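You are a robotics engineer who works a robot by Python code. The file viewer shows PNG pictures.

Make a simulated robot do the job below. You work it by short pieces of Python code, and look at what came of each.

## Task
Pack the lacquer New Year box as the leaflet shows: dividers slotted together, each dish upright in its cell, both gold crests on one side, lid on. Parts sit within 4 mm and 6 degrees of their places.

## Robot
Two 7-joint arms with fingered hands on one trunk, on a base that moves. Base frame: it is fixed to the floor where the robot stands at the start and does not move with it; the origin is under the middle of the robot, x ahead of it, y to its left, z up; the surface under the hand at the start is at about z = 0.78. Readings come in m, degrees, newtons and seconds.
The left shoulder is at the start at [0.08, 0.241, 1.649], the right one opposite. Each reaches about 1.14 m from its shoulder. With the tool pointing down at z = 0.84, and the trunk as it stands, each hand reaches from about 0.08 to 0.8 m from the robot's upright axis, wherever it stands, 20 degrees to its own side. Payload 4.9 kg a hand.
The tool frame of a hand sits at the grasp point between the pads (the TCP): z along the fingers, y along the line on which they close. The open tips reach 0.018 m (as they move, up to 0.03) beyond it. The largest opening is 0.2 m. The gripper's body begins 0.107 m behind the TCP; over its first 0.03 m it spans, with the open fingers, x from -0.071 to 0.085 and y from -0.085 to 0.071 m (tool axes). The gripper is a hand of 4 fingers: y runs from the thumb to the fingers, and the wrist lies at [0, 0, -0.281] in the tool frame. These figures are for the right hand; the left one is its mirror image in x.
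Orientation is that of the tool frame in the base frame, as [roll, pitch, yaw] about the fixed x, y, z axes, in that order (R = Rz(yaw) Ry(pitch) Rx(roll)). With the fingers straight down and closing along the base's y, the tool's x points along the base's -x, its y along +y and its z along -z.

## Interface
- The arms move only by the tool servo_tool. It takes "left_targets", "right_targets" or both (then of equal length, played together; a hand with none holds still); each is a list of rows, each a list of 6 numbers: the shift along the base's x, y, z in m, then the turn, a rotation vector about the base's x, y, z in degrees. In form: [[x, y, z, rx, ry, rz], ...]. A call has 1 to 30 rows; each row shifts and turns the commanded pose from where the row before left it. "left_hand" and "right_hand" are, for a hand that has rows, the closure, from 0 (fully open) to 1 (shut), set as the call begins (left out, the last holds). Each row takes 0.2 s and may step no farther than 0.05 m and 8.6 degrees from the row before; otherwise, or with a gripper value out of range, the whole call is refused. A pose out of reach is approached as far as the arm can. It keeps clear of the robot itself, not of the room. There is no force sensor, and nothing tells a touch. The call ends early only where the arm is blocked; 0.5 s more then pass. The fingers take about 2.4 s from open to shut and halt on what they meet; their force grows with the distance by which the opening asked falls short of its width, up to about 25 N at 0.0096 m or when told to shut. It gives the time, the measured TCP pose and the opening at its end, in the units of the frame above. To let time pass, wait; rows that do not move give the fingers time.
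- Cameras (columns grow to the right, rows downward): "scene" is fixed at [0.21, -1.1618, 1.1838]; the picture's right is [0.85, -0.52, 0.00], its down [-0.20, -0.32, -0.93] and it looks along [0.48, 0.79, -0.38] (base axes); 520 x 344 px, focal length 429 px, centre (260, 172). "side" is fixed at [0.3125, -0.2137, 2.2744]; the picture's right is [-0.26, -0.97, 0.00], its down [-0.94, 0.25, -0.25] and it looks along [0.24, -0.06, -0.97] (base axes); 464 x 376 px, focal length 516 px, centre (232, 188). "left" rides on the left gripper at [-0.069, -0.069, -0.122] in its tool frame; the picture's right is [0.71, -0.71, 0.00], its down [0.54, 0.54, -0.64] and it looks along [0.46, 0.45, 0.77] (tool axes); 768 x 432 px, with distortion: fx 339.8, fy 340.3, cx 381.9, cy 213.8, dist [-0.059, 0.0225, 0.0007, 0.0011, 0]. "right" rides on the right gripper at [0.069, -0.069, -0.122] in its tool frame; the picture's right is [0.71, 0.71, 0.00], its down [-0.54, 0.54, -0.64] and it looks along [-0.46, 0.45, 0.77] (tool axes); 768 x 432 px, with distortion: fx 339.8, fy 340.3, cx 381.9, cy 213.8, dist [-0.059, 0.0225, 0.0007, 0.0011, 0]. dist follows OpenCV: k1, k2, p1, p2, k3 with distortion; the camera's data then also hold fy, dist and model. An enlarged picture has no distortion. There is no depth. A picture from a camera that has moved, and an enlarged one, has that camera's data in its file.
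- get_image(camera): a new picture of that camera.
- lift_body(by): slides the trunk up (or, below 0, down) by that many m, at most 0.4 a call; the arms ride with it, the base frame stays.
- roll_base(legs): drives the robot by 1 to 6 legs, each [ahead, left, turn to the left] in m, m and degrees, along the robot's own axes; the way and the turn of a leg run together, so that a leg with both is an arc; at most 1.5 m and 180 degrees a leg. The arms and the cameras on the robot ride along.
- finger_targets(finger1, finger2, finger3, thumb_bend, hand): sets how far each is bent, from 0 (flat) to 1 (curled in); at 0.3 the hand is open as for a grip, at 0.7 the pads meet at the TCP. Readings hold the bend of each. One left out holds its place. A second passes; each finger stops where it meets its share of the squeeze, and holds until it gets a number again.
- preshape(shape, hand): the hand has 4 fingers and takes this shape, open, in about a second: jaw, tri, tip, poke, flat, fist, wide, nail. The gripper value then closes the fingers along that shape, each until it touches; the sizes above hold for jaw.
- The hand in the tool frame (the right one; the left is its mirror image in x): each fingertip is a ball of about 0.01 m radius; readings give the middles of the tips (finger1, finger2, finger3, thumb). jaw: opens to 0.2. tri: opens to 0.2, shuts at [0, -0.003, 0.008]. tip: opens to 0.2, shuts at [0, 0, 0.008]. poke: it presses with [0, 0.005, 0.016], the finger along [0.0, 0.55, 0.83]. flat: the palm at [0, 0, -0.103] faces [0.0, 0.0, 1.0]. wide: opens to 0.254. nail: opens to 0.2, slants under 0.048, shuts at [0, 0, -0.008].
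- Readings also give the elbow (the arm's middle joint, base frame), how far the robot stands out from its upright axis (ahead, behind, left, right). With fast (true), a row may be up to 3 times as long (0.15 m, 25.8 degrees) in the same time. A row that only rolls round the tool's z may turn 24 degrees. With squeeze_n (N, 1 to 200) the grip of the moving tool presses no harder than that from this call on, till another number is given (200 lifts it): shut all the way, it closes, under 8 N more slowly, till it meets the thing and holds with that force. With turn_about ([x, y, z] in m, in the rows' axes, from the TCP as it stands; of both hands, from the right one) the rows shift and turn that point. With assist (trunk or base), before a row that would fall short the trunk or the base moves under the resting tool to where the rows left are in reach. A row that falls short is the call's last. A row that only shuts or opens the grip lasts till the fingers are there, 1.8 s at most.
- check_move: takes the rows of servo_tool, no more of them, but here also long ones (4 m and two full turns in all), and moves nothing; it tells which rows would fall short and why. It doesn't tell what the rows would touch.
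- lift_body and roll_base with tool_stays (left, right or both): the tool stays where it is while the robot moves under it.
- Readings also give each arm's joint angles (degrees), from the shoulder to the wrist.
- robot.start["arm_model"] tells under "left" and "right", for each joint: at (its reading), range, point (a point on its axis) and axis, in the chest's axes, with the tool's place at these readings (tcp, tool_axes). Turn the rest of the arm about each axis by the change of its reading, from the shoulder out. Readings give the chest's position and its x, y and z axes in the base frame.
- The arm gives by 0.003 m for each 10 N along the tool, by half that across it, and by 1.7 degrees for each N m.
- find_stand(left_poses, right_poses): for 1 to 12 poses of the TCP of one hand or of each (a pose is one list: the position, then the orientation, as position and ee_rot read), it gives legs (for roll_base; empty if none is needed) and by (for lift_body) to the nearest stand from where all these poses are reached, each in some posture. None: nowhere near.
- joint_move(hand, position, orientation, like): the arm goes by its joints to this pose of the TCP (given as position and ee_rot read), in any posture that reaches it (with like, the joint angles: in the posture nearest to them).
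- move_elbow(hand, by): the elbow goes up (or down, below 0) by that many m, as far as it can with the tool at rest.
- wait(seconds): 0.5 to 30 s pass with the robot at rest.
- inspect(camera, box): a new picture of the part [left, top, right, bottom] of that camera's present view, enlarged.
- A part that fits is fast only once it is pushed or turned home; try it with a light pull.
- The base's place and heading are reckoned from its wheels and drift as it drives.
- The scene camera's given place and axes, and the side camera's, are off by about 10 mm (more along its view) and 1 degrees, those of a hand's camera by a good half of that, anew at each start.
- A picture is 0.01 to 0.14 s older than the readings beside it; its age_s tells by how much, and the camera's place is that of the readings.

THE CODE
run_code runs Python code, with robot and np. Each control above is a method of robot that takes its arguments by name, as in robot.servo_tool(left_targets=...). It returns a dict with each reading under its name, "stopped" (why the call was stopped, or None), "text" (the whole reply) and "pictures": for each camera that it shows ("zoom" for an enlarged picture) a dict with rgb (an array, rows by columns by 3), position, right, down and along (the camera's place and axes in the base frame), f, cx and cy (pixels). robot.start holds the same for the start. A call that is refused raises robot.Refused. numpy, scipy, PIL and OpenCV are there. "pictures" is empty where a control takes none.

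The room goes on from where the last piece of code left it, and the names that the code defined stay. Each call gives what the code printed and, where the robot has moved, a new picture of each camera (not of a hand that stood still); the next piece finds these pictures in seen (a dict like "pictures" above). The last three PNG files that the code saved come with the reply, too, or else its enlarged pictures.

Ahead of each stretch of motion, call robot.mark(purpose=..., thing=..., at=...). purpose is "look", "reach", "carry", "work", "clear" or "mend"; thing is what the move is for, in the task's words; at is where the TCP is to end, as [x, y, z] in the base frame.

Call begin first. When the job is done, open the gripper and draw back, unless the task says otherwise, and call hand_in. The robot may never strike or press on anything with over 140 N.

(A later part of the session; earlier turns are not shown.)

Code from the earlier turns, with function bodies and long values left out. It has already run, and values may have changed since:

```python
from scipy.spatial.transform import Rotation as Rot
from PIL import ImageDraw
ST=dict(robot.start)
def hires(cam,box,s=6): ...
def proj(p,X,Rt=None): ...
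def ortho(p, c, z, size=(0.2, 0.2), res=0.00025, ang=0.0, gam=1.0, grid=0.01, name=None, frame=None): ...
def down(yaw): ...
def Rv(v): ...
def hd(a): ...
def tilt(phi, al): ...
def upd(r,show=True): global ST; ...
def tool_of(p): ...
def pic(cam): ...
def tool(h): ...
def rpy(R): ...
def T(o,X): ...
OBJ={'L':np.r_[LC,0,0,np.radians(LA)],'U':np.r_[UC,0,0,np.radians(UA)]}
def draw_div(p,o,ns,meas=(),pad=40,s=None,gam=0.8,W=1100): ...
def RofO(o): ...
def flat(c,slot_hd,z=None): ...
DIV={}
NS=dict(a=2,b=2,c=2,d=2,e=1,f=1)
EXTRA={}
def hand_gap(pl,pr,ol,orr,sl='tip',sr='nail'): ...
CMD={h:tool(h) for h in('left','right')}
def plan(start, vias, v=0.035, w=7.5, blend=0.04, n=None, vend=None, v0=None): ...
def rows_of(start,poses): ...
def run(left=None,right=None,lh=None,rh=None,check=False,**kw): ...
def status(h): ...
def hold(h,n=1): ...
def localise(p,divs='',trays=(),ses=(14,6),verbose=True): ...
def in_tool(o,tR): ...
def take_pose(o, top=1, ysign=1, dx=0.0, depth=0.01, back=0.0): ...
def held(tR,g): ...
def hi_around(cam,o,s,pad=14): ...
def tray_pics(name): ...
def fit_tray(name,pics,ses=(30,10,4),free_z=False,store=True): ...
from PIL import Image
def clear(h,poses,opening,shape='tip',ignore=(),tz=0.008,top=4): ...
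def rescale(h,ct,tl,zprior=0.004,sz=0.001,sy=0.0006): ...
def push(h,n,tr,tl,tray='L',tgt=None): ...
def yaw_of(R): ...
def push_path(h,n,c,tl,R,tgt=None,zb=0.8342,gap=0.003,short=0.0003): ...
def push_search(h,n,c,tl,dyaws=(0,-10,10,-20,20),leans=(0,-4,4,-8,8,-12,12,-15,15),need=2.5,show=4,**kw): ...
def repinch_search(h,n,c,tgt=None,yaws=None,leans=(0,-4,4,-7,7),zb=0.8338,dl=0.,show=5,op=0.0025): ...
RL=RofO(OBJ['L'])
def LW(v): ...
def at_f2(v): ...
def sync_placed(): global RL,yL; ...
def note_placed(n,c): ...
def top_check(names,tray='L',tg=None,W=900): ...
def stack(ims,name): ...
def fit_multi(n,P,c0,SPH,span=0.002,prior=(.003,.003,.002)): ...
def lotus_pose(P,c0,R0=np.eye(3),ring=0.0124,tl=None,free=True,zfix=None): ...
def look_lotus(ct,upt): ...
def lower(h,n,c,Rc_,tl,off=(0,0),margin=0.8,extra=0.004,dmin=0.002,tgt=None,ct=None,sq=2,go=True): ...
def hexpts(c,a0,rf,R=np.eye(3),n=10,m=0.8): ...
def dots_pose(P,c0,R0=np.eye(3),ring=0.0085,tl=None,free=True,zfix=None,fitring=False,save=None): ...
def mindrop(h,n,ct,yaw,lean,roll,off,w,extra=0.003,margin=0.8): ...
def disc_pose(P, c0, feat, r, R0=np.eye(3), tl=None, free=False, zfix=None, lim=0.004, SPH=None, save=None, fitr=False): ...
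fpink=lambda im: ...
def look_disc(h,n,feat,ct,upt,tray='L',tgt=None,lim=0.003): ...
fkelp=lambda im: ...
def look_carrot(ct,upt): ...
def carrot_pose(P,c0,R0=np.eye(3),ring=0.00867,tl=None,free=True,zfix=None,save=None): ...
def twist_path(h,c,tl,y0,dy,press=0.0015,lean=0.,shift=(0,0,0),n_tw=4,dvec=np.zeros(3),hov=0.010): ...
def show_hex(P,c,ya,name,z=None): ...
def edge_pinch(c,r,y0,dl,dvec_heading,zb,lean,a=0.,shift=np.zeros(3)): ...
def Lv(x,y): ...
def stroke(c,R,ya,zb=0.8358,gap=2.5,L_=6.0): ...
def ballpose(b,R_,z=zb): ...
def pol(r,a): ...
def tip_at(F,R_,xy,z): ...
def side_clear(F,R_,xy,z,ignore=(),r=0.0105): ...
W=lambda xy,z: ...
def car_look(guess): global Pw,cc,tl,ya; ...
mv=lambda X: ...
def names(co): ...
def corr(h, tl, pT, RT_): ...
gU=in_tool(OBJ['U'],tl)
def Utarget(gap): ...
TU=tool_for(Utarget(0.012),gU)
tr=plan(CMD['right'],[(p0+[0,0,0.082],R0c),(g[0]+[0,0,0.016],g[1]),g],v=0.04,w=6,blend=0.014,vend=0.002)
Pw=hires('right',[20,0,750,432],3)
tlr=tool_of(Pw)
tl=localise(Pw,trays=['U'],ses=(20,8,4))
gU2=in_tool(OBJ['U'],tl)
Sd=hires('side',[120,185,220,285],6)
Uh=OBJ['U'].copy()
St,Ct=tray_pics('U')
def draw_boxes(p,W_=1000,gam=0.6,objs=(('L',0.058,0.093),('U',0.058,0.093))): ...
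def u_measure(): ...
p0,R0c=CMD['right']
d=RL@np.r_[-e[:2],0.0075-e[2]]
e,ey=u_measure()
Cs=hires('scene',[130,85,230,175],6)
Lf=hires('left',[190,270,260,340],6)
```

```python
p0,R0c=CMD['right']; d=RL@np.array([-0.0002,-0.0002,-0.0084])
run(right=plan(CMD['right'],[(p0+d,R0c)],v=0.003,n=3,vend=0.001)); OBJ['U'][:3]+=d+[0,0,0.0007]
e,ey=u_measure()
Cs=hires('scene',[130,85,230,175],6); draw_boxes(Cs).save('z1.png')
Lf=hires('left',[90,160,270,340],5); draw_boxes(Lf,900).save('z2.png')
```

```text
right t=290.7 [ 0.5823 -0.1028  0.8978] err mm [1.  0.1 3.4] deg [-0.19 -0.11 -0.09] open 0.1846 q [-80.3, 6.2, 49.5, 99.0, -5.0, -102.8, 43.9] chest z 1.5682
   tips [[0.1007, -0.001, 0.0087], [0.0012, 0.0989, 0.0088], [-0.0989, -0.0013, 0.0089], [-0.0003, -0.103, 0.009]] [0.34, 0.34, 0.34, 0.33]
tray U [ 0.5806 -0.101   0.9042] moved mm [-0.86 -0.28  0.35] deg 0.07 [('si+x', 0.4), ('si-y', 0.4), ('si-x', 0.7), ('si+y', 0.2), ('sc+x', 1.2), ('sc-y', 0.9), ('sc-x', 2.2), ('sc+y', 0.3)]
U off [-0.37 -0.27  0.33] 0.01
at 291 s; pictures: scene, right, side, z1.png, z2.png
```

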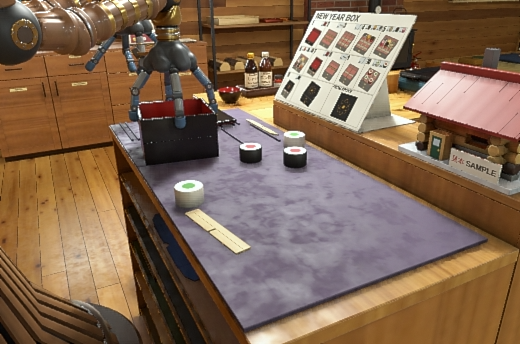

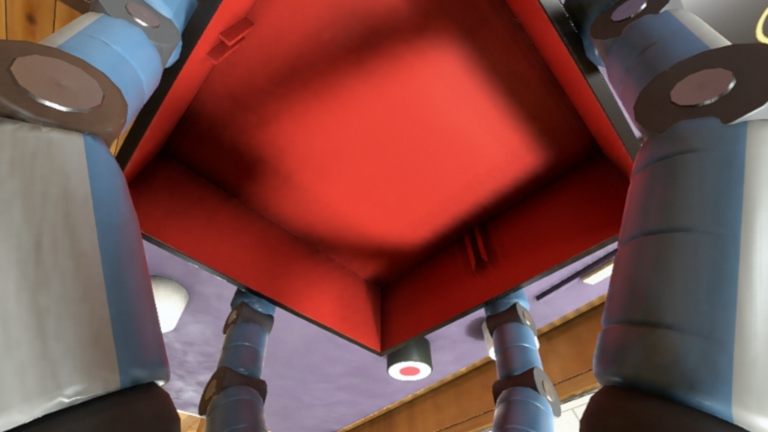

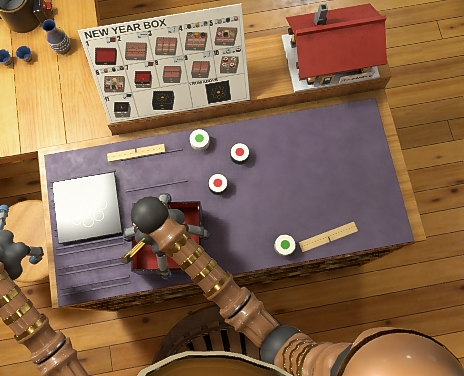

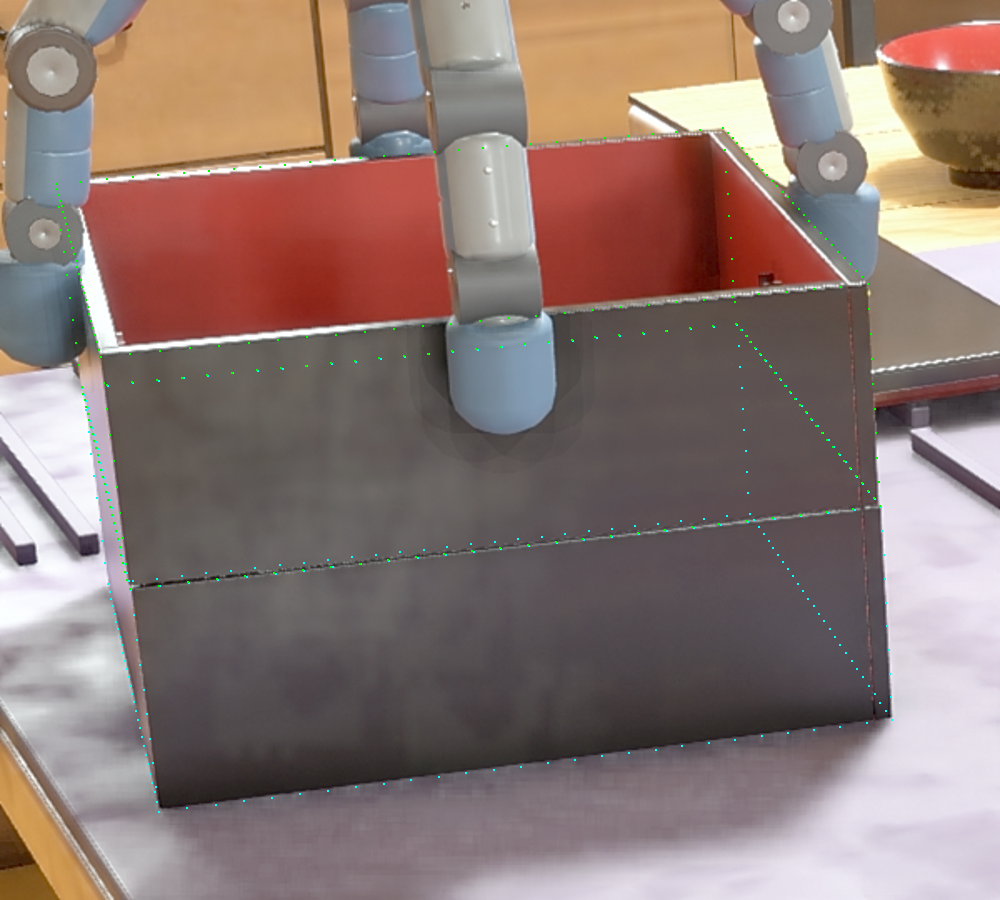

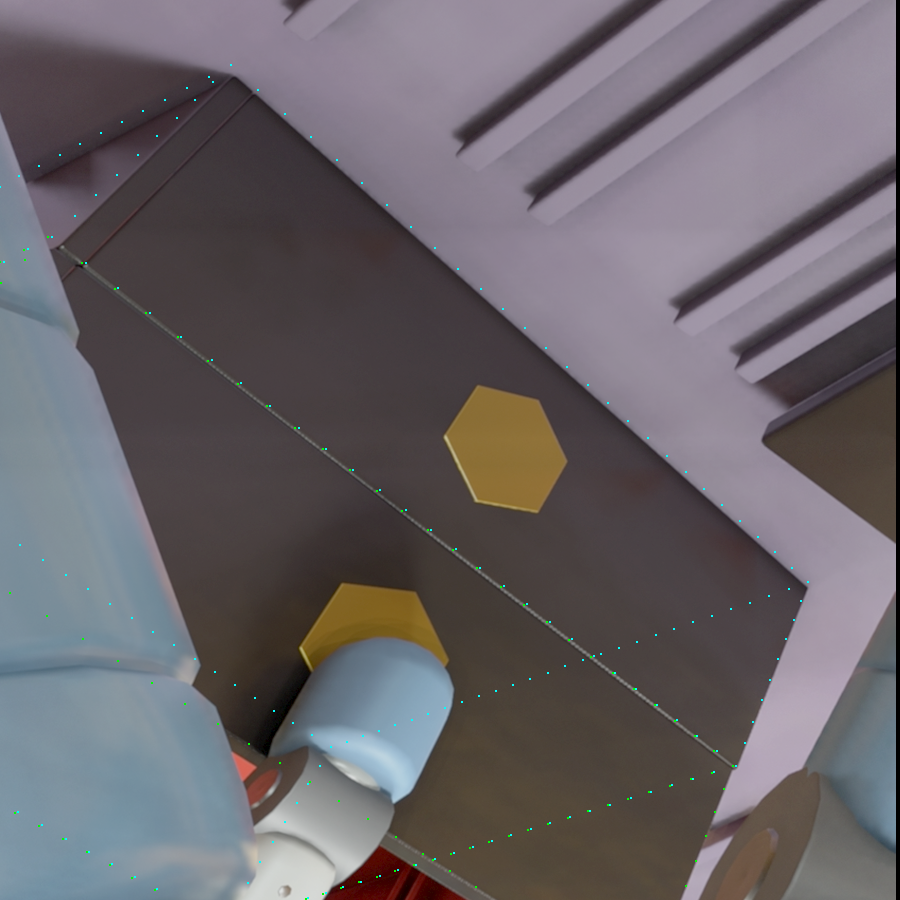

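```python
print({k:(v[0].round(4),v[2]) for k,v in EXTRA.items() if k.startswith(('rail','div'))},NS)
r=robot.check_move(left_targets=rows_of(CMD['left'],[(np.array([0.8,0.1,0.9]),down(-4)),(np.array([0.903,0.03,0.7876]),down(-4))])); print(r['text'])
```

```text
{'div_e': (array([ 0.8643, -0.062 ,  0.7972]), array([0.0876, 0.015 , 0.0016])), 'div_f': (array([ 0.4744, -0.5465,  0.79  ]), array([0.0876, 0.015 , 0.0016])), 'rail_d': (array([ 0.7553, -0.095 ,  0.792 ]), array([0.1  , 0.003, 0.004]))} {'a': 2, 'b': 2, 'c': 2, 'd': 2, 'e': 1, 'f': 1}
left hand would fall short: row 2 (row 2: the arm is stretched; short by 0.018 m and 0.0 degrees; the last pose is in reach with the trunk moved by -0.05 m; with assist the robot looks for a place from which the rows are in reach)
left fingertips at the last pose, as now bent (base frame): [[0.893, -0.115, 0.8], [0.933, 0.029, 0.777], [0.913, 0.177, 0.799], [0.874, 0.033, 0.778]]
at 291 s; pictures: scene, side
```

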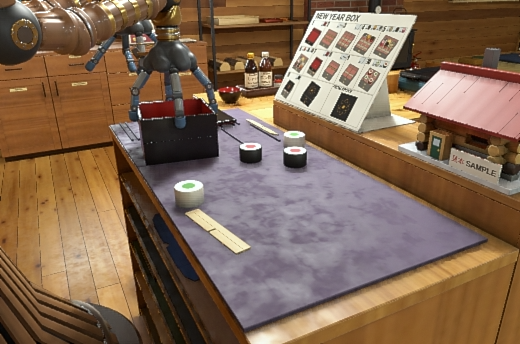

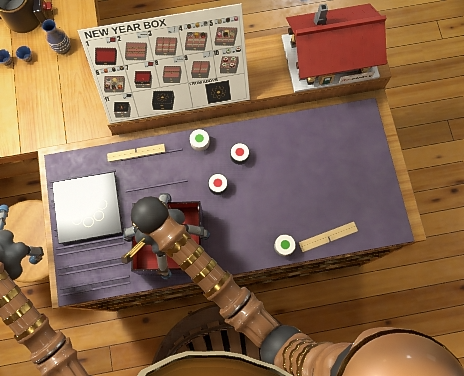

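```python
print(robot.start['arm_model']['left']['range'])
EXTRA['rail_e']=(np.array([0.853,-0.106,0.792]),Rv([0,0,85.5]),np.array([0.095,0.003,0.004]))
EXTRA['rail_lid']=(np.array([0.844,0.110,0.792]),Rv([0,0,85.2]),np.array([0.1,0.003,0.004]))
OBJ['U'][2]=0.9039
oe=flat((0.903,-0.011),-4.3); Pe=(np.r_[(oe[:3]+hd(85.7)*0.041)[:2],0.7876],down(-4.3)); ge=in_tool(oe,Pe); print(ge)
print(clear('left',[(Pe[0]+[0,0,z],Pe[1]) for z in (0,0.02,0.05)],0.04,'nail',ignore=('mat','div_e')))
for Hp in [(0.58,-0.27,0.985),(0.58,-0.33,0.94),(0.58,-0.31,0.96),(0.62,-0.31,0.96)]:
  for phi in (-97,):
    H=(np.array(Hp),tilt(phi,55)@down(phi)); o=held(H,ge)
    for ysign in (1,-1):
      for dx in (0.0,0.004):
        Tk=take_pose(o,1,ysign,dx,0.009); Tb=take_pose(o,1,ysign,dx,0.009,0.028)
        if yaw_of(Tk[1])<0: continue
        print(Hp,ysign,dx,Tk[0].round(3),round(yaw_of(Tk[1])),'gap',hand_gap(H,Tk,0.03,0.02,'nailin','tip'),hand_gap(H,Tk,0.03,0.0,'nailin','tipin'),hand_gap(H,Tk,0.042,0.0,'nail','tipin'),clear('left',[H],0.042,'nail',top=1),clear('right',[Tk,Tb],0.02,'tip',top=1))
```

```text
[[-107.0, 107.0], [-66.0, 124.0], [-147.0, 147.0], [2.0, 147.0], [-164.0, 164.0], [-115.0, 115.0], [-172.0, 172.0]]
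(array([-0.041 , -0.    , -0.0019]), array([[-1., -0.,  0.],
       [-0.,  1.,  0.],
       [ 0.,  0., -1.]]))
[('rail_lid', 0.5, 'f3', 0), ('lid', 2.4, 'f3', 0), ('leaflet', 21.1, 'f1', 0), ('ledge', 21.5, 'f1', 0)]
(0.58, -0.27, 0.985) -1 0.0 [ 0.539 -0.271  0.998] 83 gap (np.float64(4.8), 'f0', 'f2') (np.float64(15.7), 'f1', 'f1') (np.float64(-2.6), 'f2', 'f0') [('U', 31.7, 'f3', 0)] [('U', 105.5, 'f1', 0)]
(0.58, -0.27, 0.985) -1 0.004 [ 0.535 -0.271  0.998] 83 gap (np.float64(7.1), 'f0', 'f2') (np.float64(19.7), 'f1', 'f1') (np.float64(0.8), 'f2', 'f0') [('U', 31.7, 'f3', 0)] [('U', 105.8, 'f1', 0)]
(0.58, -0.33, 0.94) -1 0.0 [ 0.539 -0.331  0.953] 83 gap (np.float64(4.8), 'f0', 'f2') (np.float64(15.7), 'f1', 'f1') (np.float64(-2.6), 'f2', 'f0') [('U', 23.7, 'f3', 0)] [('G1', 111.9, 'f3', 0)]
(0.58, -0.33, 0.94) -1 0.004 [ 0.535 -0.331  0.953] 83 gap (np.float64(7.1), 'f0', 'f2') (np.float64(19.7), 'f1', 'f1') (np.float64(0.8), 'f2', 'f0') [('U', 23.7, 'f3', 0)] [('G1', 111.1, 'f3', 0)]
(0.58, -0.31, 0.96) -1 0.0 [ 0.539 -0.311  0.973] 83 gap (np.float64(4.8), 'f0', 'f2') (np.float64(15.7), 'f1', 'f1') (np.float64(-2.6), 'f2', 'f0') [('U', 19.0, 'f3', 0)] [('U', 113.8, 'f1', 0)]
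(0.58, -0.31, 0.96) -1 0.004 [ 0.535 -0.311  0.973] 83 gap (np.float64(7.1), 'f0', 'f2') (np.float64(19.7), 'f1', 'f1') (np.float64(0.8), 'f2', 'f0') [('U', 19.0, 'f3', 0)] [('U', 114.2, 'f1', 0)]
(0.62, -0.31, 0.96) -1 0.0 [ 0.579 -0.311  0.973] 83 gap (np.float64(4.8), 'f0', 'f2') (np.float64(15.7), 'f1', 'f1') (np.float64(-2.6), 'f2', 'f0') [('U', 12.2, 'f3', 0)] [('U', 106.4, 'f1', 0)]
(0.62, -0.31, 0.96) -1 0.004 [ 0.575 -0.311  0.973] 83 gap (np.float64(7.1), 'f0', 'f2') (np.float64(19.7), 'f1', 'f1') (np.float64(0.8), 'f2', 'f0') [('U', 12.2, 'f3', 0)] [('U', 106.7, 'f1', 0)]
at 291 s; pictures: none, as the robot has not moved
```

```python
FL=np.array([-0.1462,-0.0004,-0.0127]); Rd_=tilt(-4+90,20)@down(-4)
oE=DIV['e']; RE=RofO(oE); print(RE.round(3))
nE=RE[:,2]*np.sign(RE[2,2]); bS=oE[:3]+RE[:,1]*0.001+nE*(0.0016+0.010); print(bS)
HLd=(bS+[0,0,0.02+0.09]-Rd_@FL,Rd_)
H=(np.array([0.58,-0.33,0.95]),tilt(-97,55)@down(-97)); oH_=held(H,ge); TW=take_pose(oH_,1,-1,0.008,0.009,0.09)
p0,R0c=CMD['right']
trR=plan(CMD['right'],[(p0+[0,0,0.055],R0c),(p0+[-0.02,-0.08,0.10],R0c),TW],v=0.04,w=7.5,blend=0.02)
trL=plan(CMD['left'],[HLd],v=0.03,w=6.5); trL=[CMD['left']]*3+trL
N=max(len(trR),len(trL)); a_=trL+[trL[-1]]*(N-len(trL)); b_=trR+[trR[-1]]*(N-len(trR))
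print(len(trR),len(trL),clear('right',trR[1:],0.2,'jaw'),clear('left',trL,0.04,'tip'),min(hand_gap(a,b,0.04,0.2,'tip','jaw')[0] for a,b in zip(a_,b_)))
r=run(left=trL,right=trR,check=True)
```

```text
[[-0.099  0.916  0.39 ]
 [-0.995 -0.093 -0.034]
 [ 0.005 -0.391  0.92 ]]
[ 0.8697 -0.0625  0.8074]
21 19 [('U', 11.5, 'f0', 0), ('L', 65.0, 'f0', 0), ('kelp', 82.2, 'f0', 0), ('lotus', 84.9, 'f3', 0)] [('U', 53.4, 'f2', 12), ('ledge', 86.8, 'f2', 18), ('leaflet', 88.7, 'f2', 18), ('L', 92.9, 'f2', 12)] 183.6
every row is in reach
left fingertips at the last pose, as now bent (base frame): [[0.87, -0.061, 0.917], [0.91, 0.081, 0.946], [0.89, 0.213, 1.016], [0.851, 0.085, 0.947]]
right fingertips at the last pose, as now bent (base frame): [[0.426, -0.366, 1.03], [0.536, -0.297, 1.088], [0.625, -0.39, 1.031], [0.516, -0.46, 0.972]]
at 291 s; pictures: scene, side
```

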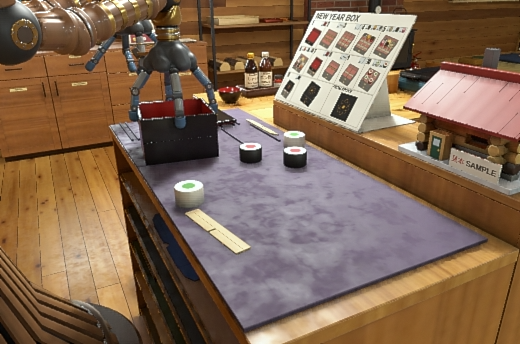

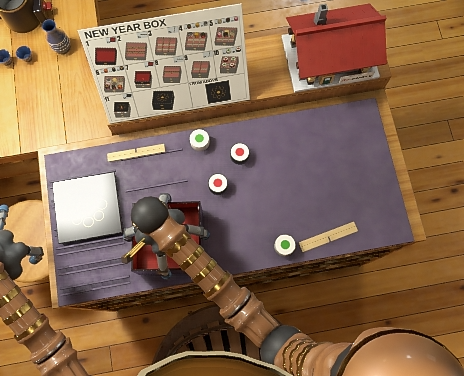

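```python
robot.mark(purpose='clear',thing='upper tray',at=TW[0].tolist())
run(right=hold('right'),rh=0.0)
robot.mark(purpose='reach',thing='divider',at=(HLd[0]-[0,0,0.11]).tolist())
run(left=trL,right=trR)
e,ey=u_measure()
Pl=hires('left',[0,0,768,432],2); Image.fromarray((255*(Pl['rgb']/255.)**0.7).astype(np.uint8)).save('z1.png')
print({k:ST[k] for k in ST if 'out' in k or 'stand' in k or 'elbow' in k})
```

```text
right t=291.9 [ 0.5835 -0.1028  0.8975] err mm [2.2 0.  3.1] deg [-0.18  0.09 -0.24] open 0.1999 q [-80.2, 6.4, 49.6, 98.7, -5.0, -102.8, 43.8] chest z 1.5681
   tips [[0.1091, -0.0003, 0.0076], [-0.0001, 0.1106, 0.0092], [-0.1089, -0.0006, 0.0082], [-0.0008, -0.1098, 0.0091]] [0.3, 0.3, 0.3, 0.3]
left t=302.7 [0.8793 0.0808 0.955 ] err mm [-0.7  1.9 -0.5] deg [-0.08  0.22 -0.22] open 0.0395 q [-12.0, 34.0, 4.7, 61.7, -22.6, -96.4, 1.5] chest z 1.5693
   tips [[-0.1462, -0.0004, -0.0127], [-0.0008, 0.0301, 0.0084], [0.1463, -0.0004, -0.0126], [0.0, -0.0294, 0.0078]] [0.0, 0.62, 0.0, 0.62]
right t=302.7 [ 0.5248 -0.3811  1.0385] err mm [0.5 0.6 2.2] deg [ 0.45  0.08 -0.22] open 0.2 q [93.0, 69.2, -124.9, 125.6, 79.7, -51.4, -51.6] chest z 1.5693
   tips [[0.1104, -0.0003, 0.0076], [-0.0001, 0.1106, 0.0092], [-0.1089, -0.0006, 0.0082], [-0.0008, -0.1098, 0.0091]] [0.3, 0.3, 0.3, 0.3]
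tray U [ 0.5805 -0.1011  0.9036] moved mm [-0.01 -0.07 -0.28] deg -0.02 [('si+x', 0.2), ('si-y', 0.6), ('si-x', 0.3), ('si+y', 0.3), ('sc+x', 0.3), ('sc-y', 0.7), ('sc-x', 2.3), ('sc+y', 0.0)]
U off [-0.36 -0.34 -0.2 ] -0.02
{'left_elbow': [0.4584, 0.0469, 1.2217], 'right_elbow': [0.1925, -0.7908, 1.3905], 'stands out': [0.861, 0.3, 0.366, 0.745], "right joints allow a turn about the tool's z of": [230.0, -120.0], "left joints allow a turn about the tool's z of": [190.0, -180.0]}
at 303 s; pictures: scene, right, left, side, z1.png
```

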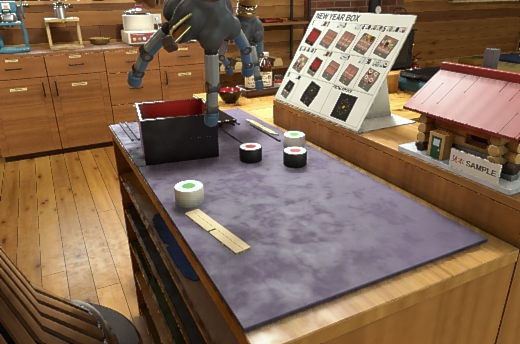

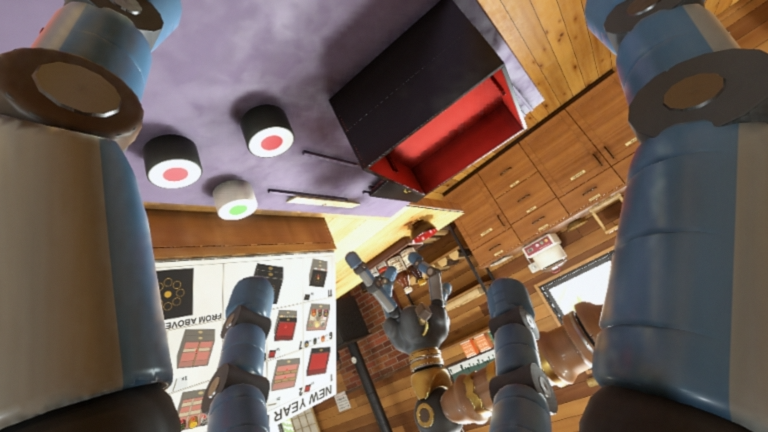

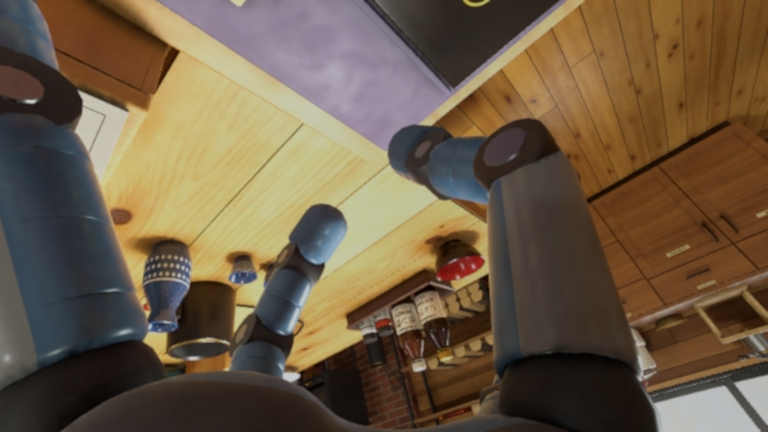

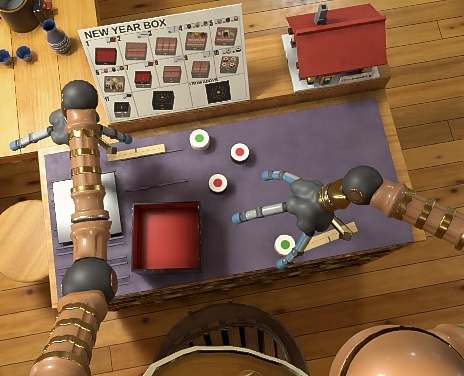

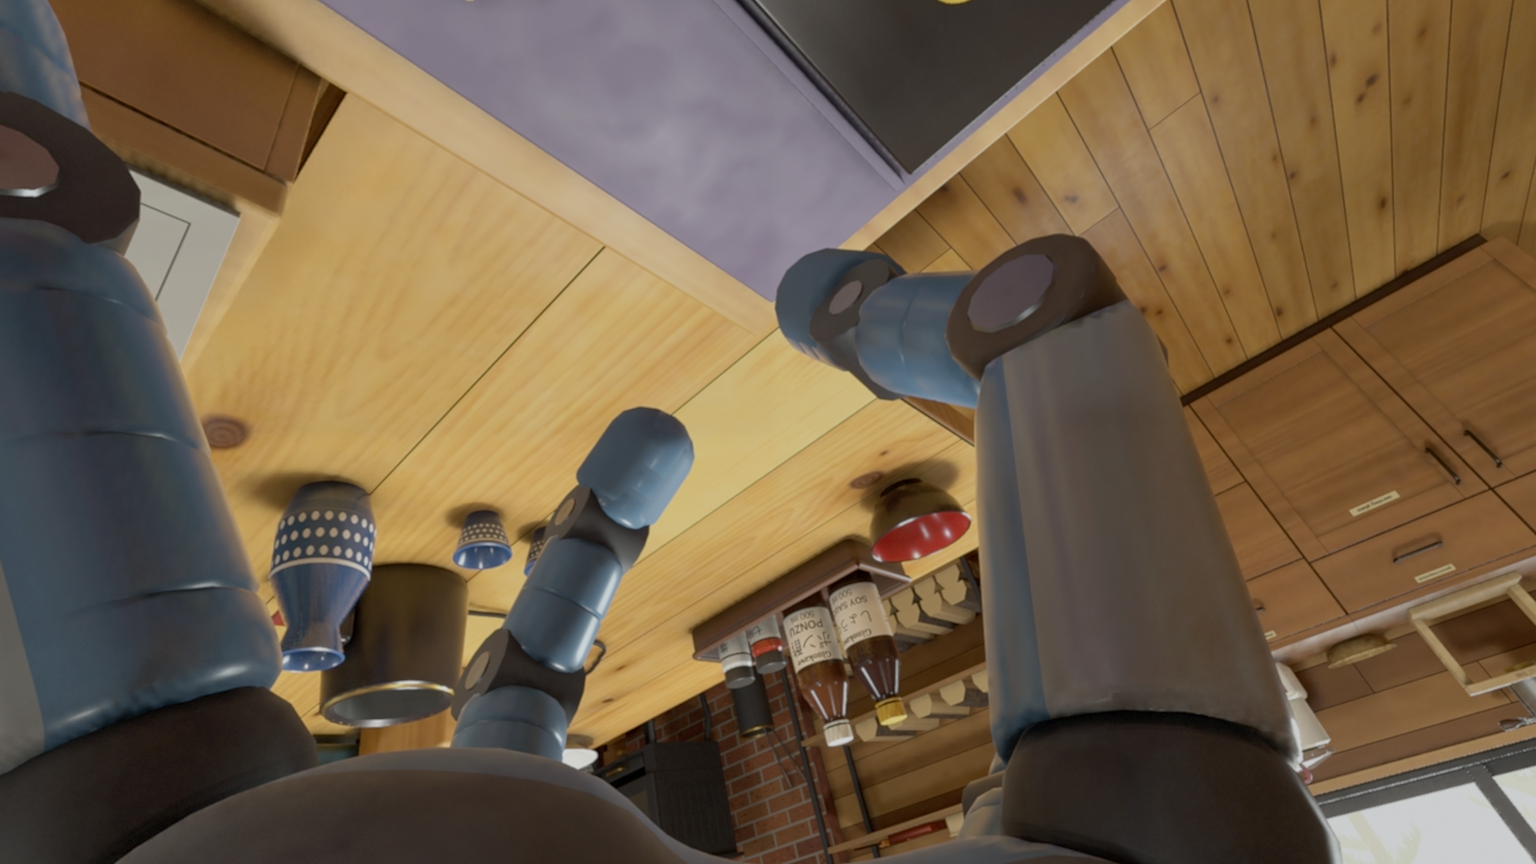

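```python
z0={h:tool(h)[0].copy() for h in CMD}
upd(robot.lift_body(by=-0.09))
for h in CMD:
    print(h,(tool(h)[0]-z0[h])*1000); CMD[h]=(CMD[h][0]+[0,0,-0.09],CMD[h][1]); status(h)
Sx=hires('side',[35,125,200,195],6); Cx=hires('scene',[215,95,300,155],6)
ortho(Sx,(0.88,0.0),0.788,size=(0.34,0.16),res=0.0003,gam=0.8,name='z1.png')
Image.fromarray(Cx['rgb']).resize((1020,720)).save('z2.png')
Pl=hires('left',[60,0,560,250],3); ortho(Pl,(0.88,0.08),0.788,size=(0.3,0.16),res=0.0003,gam=0.7,name='z3.png')
```

```text
left [ -1.0436  -0.1343 -89.4396]
left t=304.3 [0.8783 0.0806 0.8656] err mm [-1.8  1.8  0.1] deg [ 0.    0.13 -0.34] open 0.0395 q [-11.5, 33.9, 3.7, 61.9, -22.0, -96.7, 1.7] chest z 1.4795
   tips [[-0.1462, -0.0004, -0.0127], [-0.0008, 0.0301, 0.0084], [0.1463, -0.0004, -0.0126], [0.0, -0.0294, 0.0078]] [0.0, 0.62, 0.0, 0.62]
right [  0.8557  -0.8715 -89.4128]
right t=304.3 [ 0.5256 -0.382   0.9491] err mm [ 1.3 -0.3  2.8] deg [ 0.12 -0.17 -0.17] open 0.2 q [93.1, 69.3, -124.8, 125.9, 79.1, -51.4, -51.4] chest z 1.4795
   tips [[0.1104, -0.0003, 0.0076], [-0.0001, 0.1106, 0.0092], [-0.1089, -0.0006, 0.0082], [-0.0008, -0.1098, 0.0091]] [0.3, 0.3, 0.3, 0.3]
at 304 s; pictures: scene, right, left, side, z1.png, z2.png, z3.png
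```

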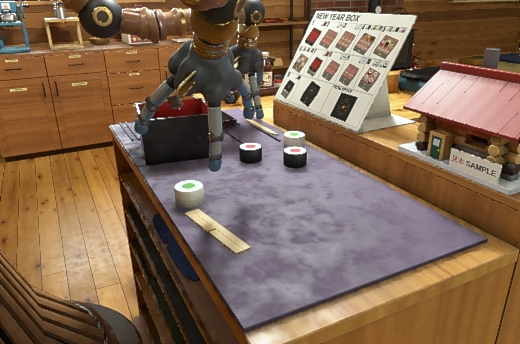

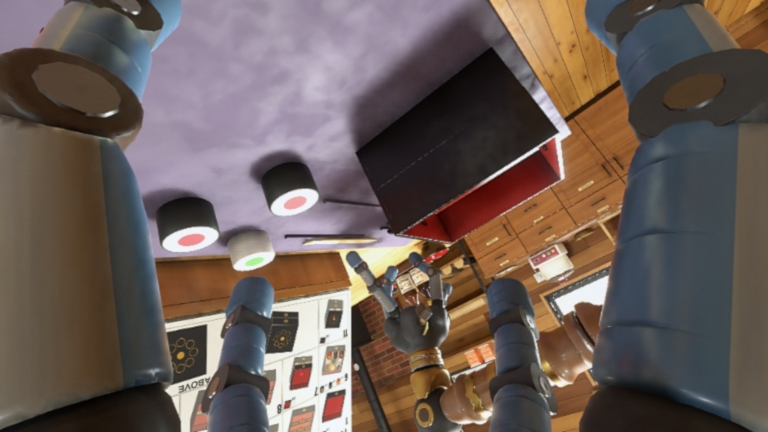

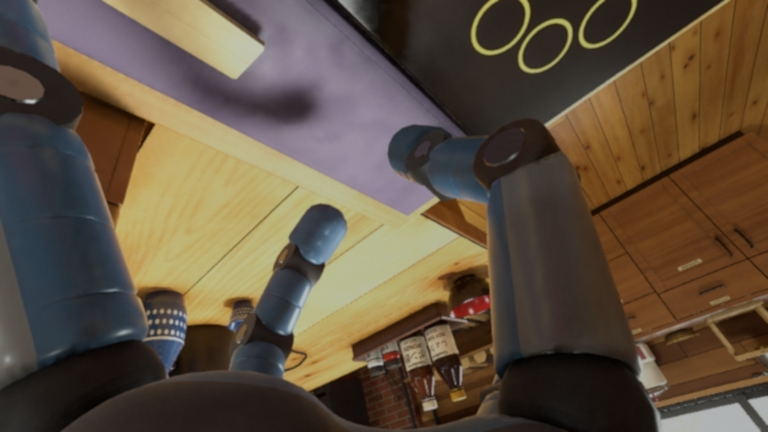

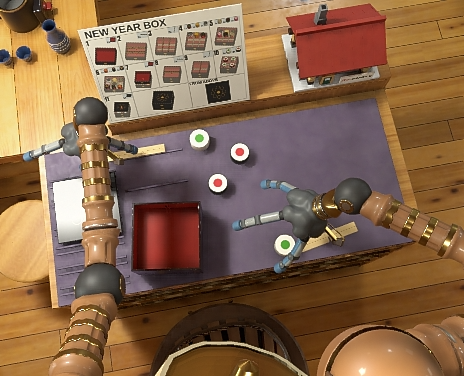

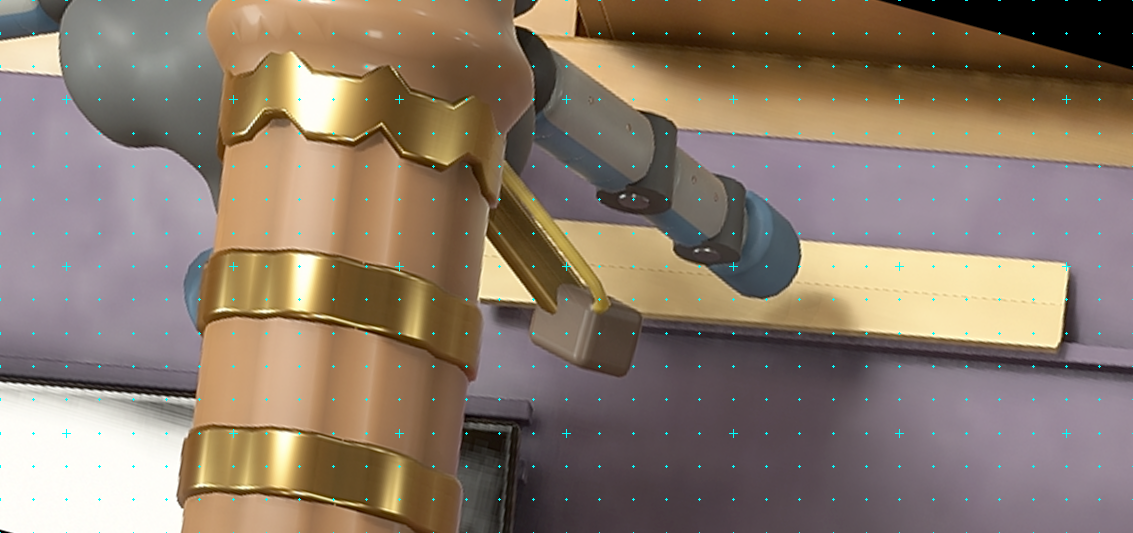

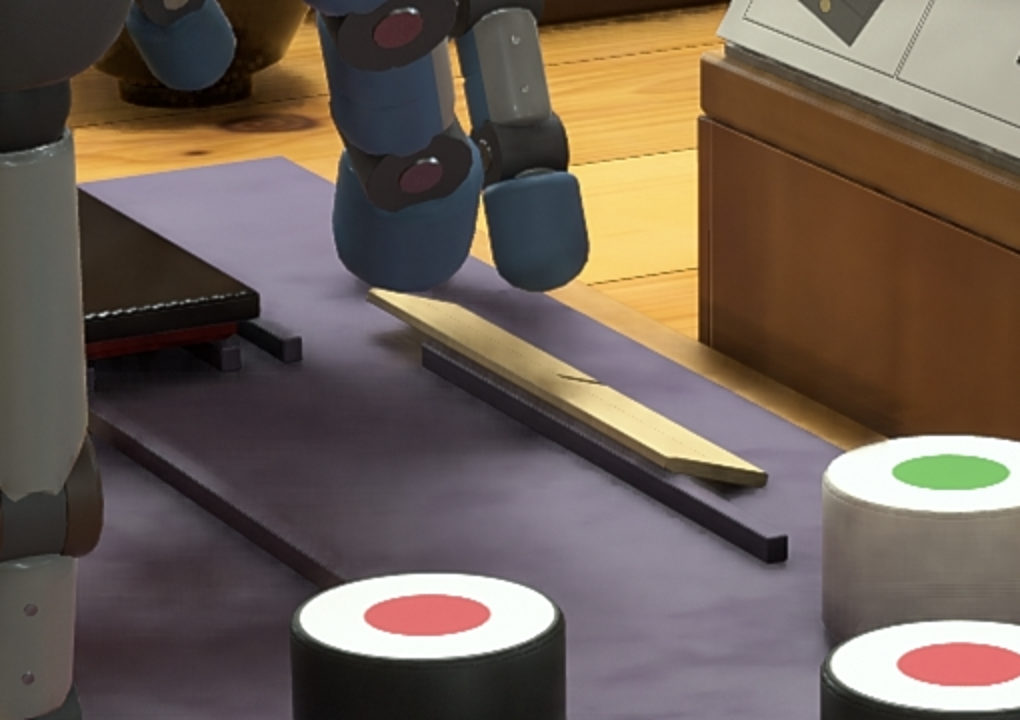

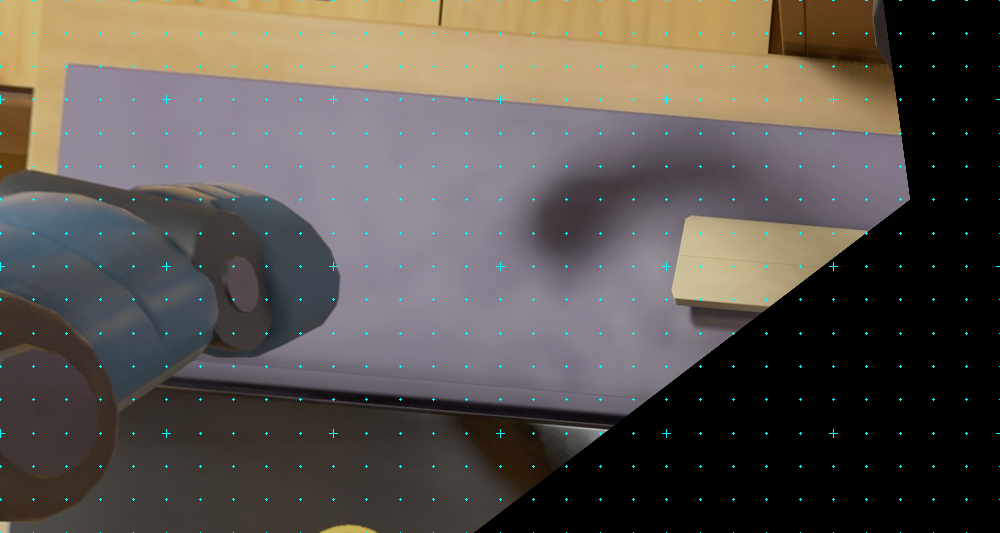

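```python
import inspect as _i
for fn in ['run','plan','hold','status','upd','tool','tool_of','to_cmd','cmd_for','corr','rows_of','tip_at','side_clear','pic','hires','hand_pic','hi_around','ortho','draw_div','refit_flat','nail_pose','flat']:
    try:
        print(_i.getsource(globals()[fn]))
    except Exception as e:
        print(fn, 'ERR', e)
status()
print(DIV['e'], DIV['f'])
print(CMD)
```

```text
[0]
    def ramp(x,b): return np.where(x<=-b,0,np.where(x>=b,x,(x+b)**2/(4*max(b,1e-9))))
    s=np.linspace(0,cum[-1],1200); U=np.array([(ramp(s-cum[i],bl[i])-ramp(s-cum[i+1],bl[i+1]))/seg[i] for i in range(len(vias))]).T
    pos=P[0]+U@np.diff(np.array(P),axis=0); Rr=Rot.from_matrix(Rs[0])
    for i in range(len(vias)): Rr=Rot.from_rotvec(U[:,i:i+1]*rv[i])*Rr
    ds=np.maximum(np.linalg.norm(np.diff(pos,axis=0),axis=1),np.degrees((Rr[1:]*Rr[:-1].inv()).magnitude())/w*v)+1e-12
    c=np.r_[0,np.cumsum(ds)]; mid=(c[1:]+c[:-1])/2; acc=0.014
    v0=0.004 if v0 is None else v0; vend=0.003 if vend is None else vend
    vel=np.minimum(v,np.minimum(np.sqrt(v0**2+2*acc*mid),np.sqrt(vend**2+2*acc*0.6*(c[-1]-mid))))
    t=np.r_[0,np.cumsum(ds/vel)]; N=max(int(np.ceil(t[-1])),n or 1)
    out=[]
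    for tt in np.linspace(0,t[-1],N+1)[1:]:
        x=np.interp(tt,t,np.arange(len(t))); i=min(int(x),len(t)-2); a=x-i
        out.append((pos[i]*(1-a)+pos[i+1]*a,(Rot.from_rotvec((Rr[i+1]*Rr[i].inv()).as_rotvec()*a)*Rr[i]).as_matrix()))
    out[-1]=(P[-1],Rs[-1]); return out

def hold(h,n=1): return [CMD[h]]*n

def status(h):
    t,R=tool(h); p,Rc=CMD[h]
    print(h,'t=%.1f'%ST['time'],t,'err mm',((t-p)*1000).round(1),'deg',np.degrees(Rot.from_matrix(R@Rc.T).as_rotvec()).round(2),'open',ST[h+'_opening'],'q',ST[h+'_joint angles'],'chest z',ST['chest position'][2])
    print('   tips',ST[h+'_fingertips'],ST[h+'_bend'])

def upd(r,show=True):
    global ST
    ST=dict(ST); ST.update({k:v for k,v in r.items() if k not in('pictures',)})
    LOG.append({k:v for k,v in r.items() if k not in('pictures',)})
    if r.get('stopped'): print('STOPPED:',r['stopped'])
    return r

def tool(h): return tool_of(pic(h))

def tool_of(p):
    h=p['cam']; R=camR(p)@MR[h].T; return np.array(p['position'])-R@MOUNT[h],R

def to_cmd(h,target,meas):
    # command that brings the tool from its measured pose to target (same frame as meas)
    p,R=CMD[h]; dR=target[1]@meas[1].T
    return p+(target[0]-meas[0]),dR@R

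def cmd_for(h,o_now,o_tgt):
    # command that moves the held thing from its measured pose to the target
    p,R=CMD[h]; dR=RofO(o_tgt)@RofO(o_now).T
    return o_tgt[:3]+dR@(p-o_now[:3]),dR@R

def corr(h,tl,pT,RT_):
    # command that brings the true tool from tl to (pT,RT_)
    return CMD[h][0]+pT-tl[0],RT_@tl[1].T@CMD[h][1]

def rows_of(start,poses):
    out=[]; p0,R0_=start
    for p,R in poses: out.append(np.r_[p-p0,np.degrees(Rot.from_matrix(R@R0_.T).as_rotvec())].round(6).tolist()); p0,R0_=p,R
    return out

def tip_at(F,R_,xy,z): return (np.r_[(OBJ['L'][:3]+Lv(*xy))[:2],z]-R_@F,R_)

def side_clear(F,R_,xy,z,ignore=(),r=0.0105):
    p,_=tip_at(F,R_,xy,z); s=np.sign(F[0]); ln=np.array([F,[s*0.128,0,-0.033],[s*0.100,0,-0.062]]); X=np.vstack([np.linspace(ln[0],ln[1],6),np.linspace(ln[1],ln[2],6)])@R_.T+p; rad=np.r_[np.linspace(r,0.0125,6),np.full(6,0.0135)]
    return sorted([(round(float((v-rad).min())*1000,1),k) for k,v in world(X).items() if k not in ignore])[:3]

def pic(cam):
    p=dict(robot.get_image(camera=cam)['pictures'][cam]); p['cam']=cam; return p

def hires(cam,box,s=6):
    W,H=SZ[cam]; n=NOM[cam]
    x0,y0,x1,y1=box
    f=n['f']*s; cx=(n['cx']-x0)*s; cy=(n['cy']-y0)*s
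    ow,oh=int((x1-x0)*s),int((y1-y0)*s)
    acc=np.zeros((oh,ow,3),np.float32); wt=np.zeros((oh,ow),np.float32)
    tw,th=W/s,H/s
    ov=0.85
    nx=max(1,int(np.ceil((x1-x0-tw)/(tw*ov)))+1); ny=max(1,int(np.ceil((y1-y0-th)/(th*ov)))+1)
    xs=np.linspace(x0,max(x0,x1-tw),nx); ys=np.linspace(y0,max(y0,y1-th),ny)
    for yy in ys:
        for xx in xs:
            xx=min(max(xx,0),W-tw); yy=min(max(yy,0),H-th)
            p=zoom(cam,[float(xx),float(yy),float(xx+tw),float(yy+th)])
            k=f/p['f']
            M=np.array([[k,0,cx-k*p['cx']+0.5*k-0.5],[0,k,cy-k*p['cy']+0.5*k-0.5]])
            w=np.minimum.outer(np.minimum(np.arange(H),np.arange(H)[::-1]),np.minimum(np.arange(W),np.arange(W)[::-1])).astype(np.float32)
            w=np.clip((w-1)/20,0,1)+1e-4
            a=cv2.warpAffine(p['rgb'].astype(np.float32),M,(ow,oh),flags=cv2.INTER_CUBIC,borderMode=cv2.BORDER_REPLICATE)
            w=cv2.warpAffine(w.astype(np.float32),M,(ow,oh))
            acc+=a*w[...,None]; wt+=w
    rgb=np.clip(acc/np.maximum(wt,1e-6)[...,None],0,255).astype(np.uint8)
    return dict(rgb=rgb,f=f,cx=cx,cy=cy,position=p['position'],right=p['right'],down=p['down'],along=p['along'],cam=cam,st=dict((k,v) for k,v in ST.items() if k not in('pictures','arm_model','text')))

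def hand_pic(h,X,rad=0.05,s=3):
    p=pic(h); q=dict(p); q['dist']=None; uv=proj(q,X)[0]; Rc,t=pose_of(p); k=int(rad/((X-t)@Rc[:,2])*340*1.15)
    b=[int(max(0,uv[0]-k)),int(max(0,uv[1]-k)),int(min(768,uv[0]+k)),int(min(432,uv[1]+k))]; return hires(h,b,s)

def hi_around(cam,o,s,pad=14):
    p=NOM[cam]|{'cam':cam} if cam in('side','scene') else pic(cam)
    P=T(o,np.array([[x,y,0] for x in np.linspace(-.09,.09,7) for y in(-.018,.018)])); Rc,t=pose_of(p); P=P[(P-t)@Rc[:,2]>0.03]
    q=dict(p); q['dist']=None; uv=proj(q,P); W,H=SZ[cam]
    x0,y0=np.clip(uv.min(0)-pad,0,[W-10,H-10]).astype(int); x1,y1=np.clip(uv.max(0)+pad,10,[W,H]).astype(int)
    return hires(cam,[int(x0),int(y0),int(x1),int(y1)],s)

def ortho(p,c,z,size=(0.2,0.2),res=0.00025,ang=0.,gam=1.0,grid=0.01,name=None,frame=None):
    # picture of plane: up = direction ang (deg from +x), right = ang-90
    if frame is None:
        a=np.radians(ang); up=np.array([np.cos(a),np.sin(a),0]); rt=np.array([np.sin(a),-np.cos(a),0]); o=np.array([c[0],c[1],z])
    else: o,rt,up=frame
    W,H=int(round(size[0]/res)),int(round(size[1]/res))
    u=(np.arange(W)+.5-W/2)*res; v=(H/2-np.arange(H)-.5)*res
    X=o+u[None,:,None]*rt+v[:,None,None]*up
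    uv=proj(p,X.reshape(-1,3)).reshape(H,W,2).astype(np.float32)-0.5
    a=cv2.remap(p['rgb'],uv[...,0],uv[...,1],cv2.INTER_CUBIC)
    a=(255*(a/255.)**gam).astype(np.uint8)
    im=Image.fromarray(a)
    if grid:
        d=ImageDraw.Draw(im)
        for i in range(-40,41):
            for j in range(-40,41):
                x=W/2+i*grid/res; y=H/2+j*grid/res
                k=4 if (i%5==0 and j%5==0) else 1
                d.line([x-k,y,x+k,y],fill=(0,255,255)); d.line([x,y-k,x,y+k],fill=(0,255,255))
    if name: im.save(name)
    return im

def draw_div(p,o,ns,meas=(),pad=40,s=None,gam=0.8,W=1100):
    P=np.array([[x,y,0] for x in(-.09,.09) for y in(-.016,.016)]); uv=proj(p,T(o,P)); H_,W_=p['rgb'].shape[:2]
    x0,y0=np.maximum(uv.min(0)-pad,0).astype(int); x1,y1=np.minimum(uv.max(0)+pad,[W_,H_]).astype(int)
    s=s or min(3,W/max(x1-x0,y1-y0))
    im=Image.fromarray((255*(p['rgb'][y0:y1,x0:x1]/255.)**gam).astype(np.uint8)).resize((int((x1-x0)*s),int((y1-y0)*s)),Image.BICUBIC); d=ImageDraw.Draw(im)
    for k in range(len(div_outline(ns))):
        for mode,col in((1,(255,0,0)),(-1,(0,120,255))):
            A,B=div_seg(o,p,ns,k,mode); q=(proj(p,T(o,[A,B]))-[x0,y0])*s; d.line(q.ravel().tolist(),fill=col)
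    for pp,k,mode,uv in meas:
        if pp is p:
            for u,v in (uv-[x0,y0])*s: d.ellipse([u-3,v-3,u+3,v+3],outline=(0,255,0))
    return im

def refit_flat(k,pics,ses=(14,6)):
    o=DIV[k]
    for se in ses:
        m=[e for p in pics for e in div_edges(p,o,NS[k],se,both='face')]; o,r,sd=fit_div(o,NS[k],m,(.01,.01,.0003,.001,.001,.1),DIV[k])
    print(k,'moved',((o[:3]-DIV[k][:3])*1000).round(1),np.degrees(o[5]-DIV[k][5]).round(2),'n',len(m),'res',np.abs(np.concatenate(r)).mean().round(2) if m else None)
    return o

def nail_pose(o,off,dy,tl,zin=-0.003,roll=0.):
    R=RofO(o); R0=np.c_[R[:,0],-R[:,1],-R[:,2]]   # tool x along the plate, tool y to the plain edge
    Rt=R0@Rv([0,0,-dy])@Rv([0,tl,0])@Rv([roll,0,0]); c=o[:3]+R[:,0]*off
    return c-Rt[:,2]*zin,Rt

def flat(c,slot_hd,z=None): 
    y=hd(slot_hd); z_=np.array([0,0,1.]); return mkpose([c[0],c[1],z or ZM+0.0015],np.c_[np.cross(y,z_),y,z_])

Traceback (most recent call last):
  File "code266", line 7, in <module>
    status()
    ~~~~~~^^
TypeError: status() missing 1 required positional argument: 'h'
at 304 s; pictures: none, as the robot has not moved
```

```python
status('left'); status('right')
print(DIV['e'], DIV['f'])
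print(CMD)
print(FL,Rd_,bS)
print(EXTRA)
```

```text
left t=304.3 [0.8783 0.0806 0.8656] err mm [-1.8  1.8  0.1] deg [ 0.    0.13 -0.34] open 0.0395 q [-11.5, 33.9, 3.7, 61.9, -22.0, -96.7, 1.7] chest z 1.4795
   tips [[-0.1462, -0.0004, -0.0127], [-0.0008, 0.0301, 0.0084], [0.1463, -0.0004, -0.0126], [0.0, -0.0294, 0.0078]] [0.0, 0.62, 0.0, 0.62]
right t=304.3 [ 0.5256 -0.382   0.9491] err mm [ 1.3 -0.3  2.8] deg [ 0.12 -0.17 -0.17] open 0.2 q [93.1, 69.3, -124.8, 125.9, 79.1, -51.4, -51.4] chest z 1.4795
   tips [[0.1104, -0.0003, 0.0076], [-0.0001, 0.1106, 0.0092], [-0.1089, -0.0006, 0.0082], [-0.0008, -0.1098, 0.0091]] [0.3, 0.3, 0.3, 0.3]
[ 0.8643 -0.062   0.7972 -0.3079  0.3313 -1.6464] [ 0.4744 -0.5465  0.79   -0.0006  0.0006  1.6645]
{'left': (array([0.88  , 0.0789, 0.8655]), array([[ 0.0655,  0.9976,  0.0239],
       [ 0.9374, -0.0698,  0.3412],
       [ 0.342 , -0.    , -0.9397]])), 'right': (array([ 0.5243, -0.3817,  0.9463]), array([[-0.9925,  0.0998,  0.0699],
       [ 0.1219,  0.813 ,  0.5693],
       [ 0.    ,  0.5736, -0.8192]]))}
[-0.1462 -0.0004 -0.0127] [[ 0.0655  0.9976  0.0239]
 [ 0.9374 -0.0698  0.3412]
 [ 0.342  -0.     -0.9397]] [ 0.8697 -0.0625  0.8074]
{'div_e': (array([ 0.8643, -0.062 ,  0.7972]), array([[-0.0992,  0.9156,  0.3898],
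       [-0.9951, -0.0933, -0.0339],
       [ 0.0053, -0.3912,  0.9203]]), array([0.0876, 0.015 , 0.0016])), 'div_f': (array([ 0.4744, -0.5465,  0.79  ]), array([[-0.0935, -0.9956, -0.0001],
       [ 0.9956, -0.0935,  0.0008],
       [-0.0008, -0.    ,  1.    ]]), array([0.0876, 0.015 , 0.0016])), 'rail_d': (array([ 0.7553, -0.095 ,  0.792 ]), array([[ 0.0443, -0.999 , -0.0018],
       [ 0.999 ,  0.0443, -0.0009],
       [ 0.001 , -0.0017,  1.    ]]), array([0.1  , 0.003, 0.004])), 'in1': (array([ 0.5879, -0.0723,  0.8079]), array([[ 0.972 ,  0.    , -0.2352],
       [-0.2352,  0.    , -0.972 ],
       [ 0.    ,  1.    ,  0.    ]]), array([0.0876, 0.015 , 0.0016])), 'in2': (array([ 0.5741, -0.1294,  0.8079]), array([[ 0.972 ,  0.    , -0.2352],
       [-0.2352,  0.    , -0.972 ],
       [ 0.    ,  1.    ,  0.    ]]), array([0.0876, 0.015 , 0.0016])), 'in3': (array([ 0.5525, -0.094 ,  0.8079]), array([[ 0.2352, -0.    , -0.972 ],
       [ 0.972 ,  0.    ,  0.2352],
       [ 0.    , -1.    ,  0.    ]]), array([0.0876, 0.015 , 0.0016])), 'in4': (array([ 0.6095, -0.1078,  0.8079]), array([[ 0.2352, -0.    , -0.972 ],
       [ 0.972 ,  0.    ,  0.2352],
       [ 0.    , -1.    ,  0.    ]]), array([0.0876, 0.015 , 0.0016])), 'hbase': (array([ 0.9465, -0.6999,  0.8605]), array([[ 0.9962,  0.0872,  0.    ],
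       [-0.0872,  0.9962, -0.    ],
       [-0.    ,  0.    ,  1.    ]]), array([0.05  , 0.1295, 0.0105])), 'door': (array([ 0.9534, -0.6602,  0.896 ]), array([[ 0.9962,  0.0872,  0.    ],
       [-0.0872,  0.9962, -0.    ],
       [-0.    ,  0.    ,  1.    ]]), array([0.05  , 0.0195, 0.026 ])), 'sign': (array([ 0.9436, -0.7556,  0.8885]), array([[ 0.9962,  0.0872,  0.    ],
       [-0.0872,  0.9962, -0.    ],
       [-0.    ,  0.    ,  1.    ]]), array([0.05  , 0.051 , 0.0185])), 'logs': (array([ 0.9575, -0.7054,  0.91  ]), array([[ 0.9962,  0.0872,  0.    ],
       [-0.0872,  0.9962, -0.    ],
       [-0.    ,  0.    ,  1.    ]]), array([0.05, 0.1 , 0.04])), 'rail_e': (array([ 0.853, -0.106,  0.792]), array([[ 0.0785, -0.9969,  0.    ],
       [ 0.9969,  0.0785,  0.    ],
       [ 0.    ,  0.    ,  1.    ]]), array([0.095, 0.003, 0.004])), 'rail_lid': (array([0.844, 0.11 , 0.792]), array([[ 0.0837, -0.9965,  0.    ],
       [ 0.9965,  0.0837,  0.    ],
       [ 0.    ,  0.    ,  1.    ]]), array([0.1  , 0.003, 0.004]))}
at 304 s; pictures: none, as the robot has not moved
```

```python
ps=hi_around('side',DIV['e'],6,pad=30); pl=pic('left'); 
draw_div(ps,DIV['e'],NS['e'],pad=200).save('a.png')
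Image.fromarray(pl['rgb']).resize((1152,648)).save('b.png')
psc=hi_around('scene',DIV['e'],6,pad=30); draw_div(psc,DIV['e'],NS['e'],pad=200).save('c.png')
```

```text
at 304 s; pictures: a.png, b.png, c.png
```

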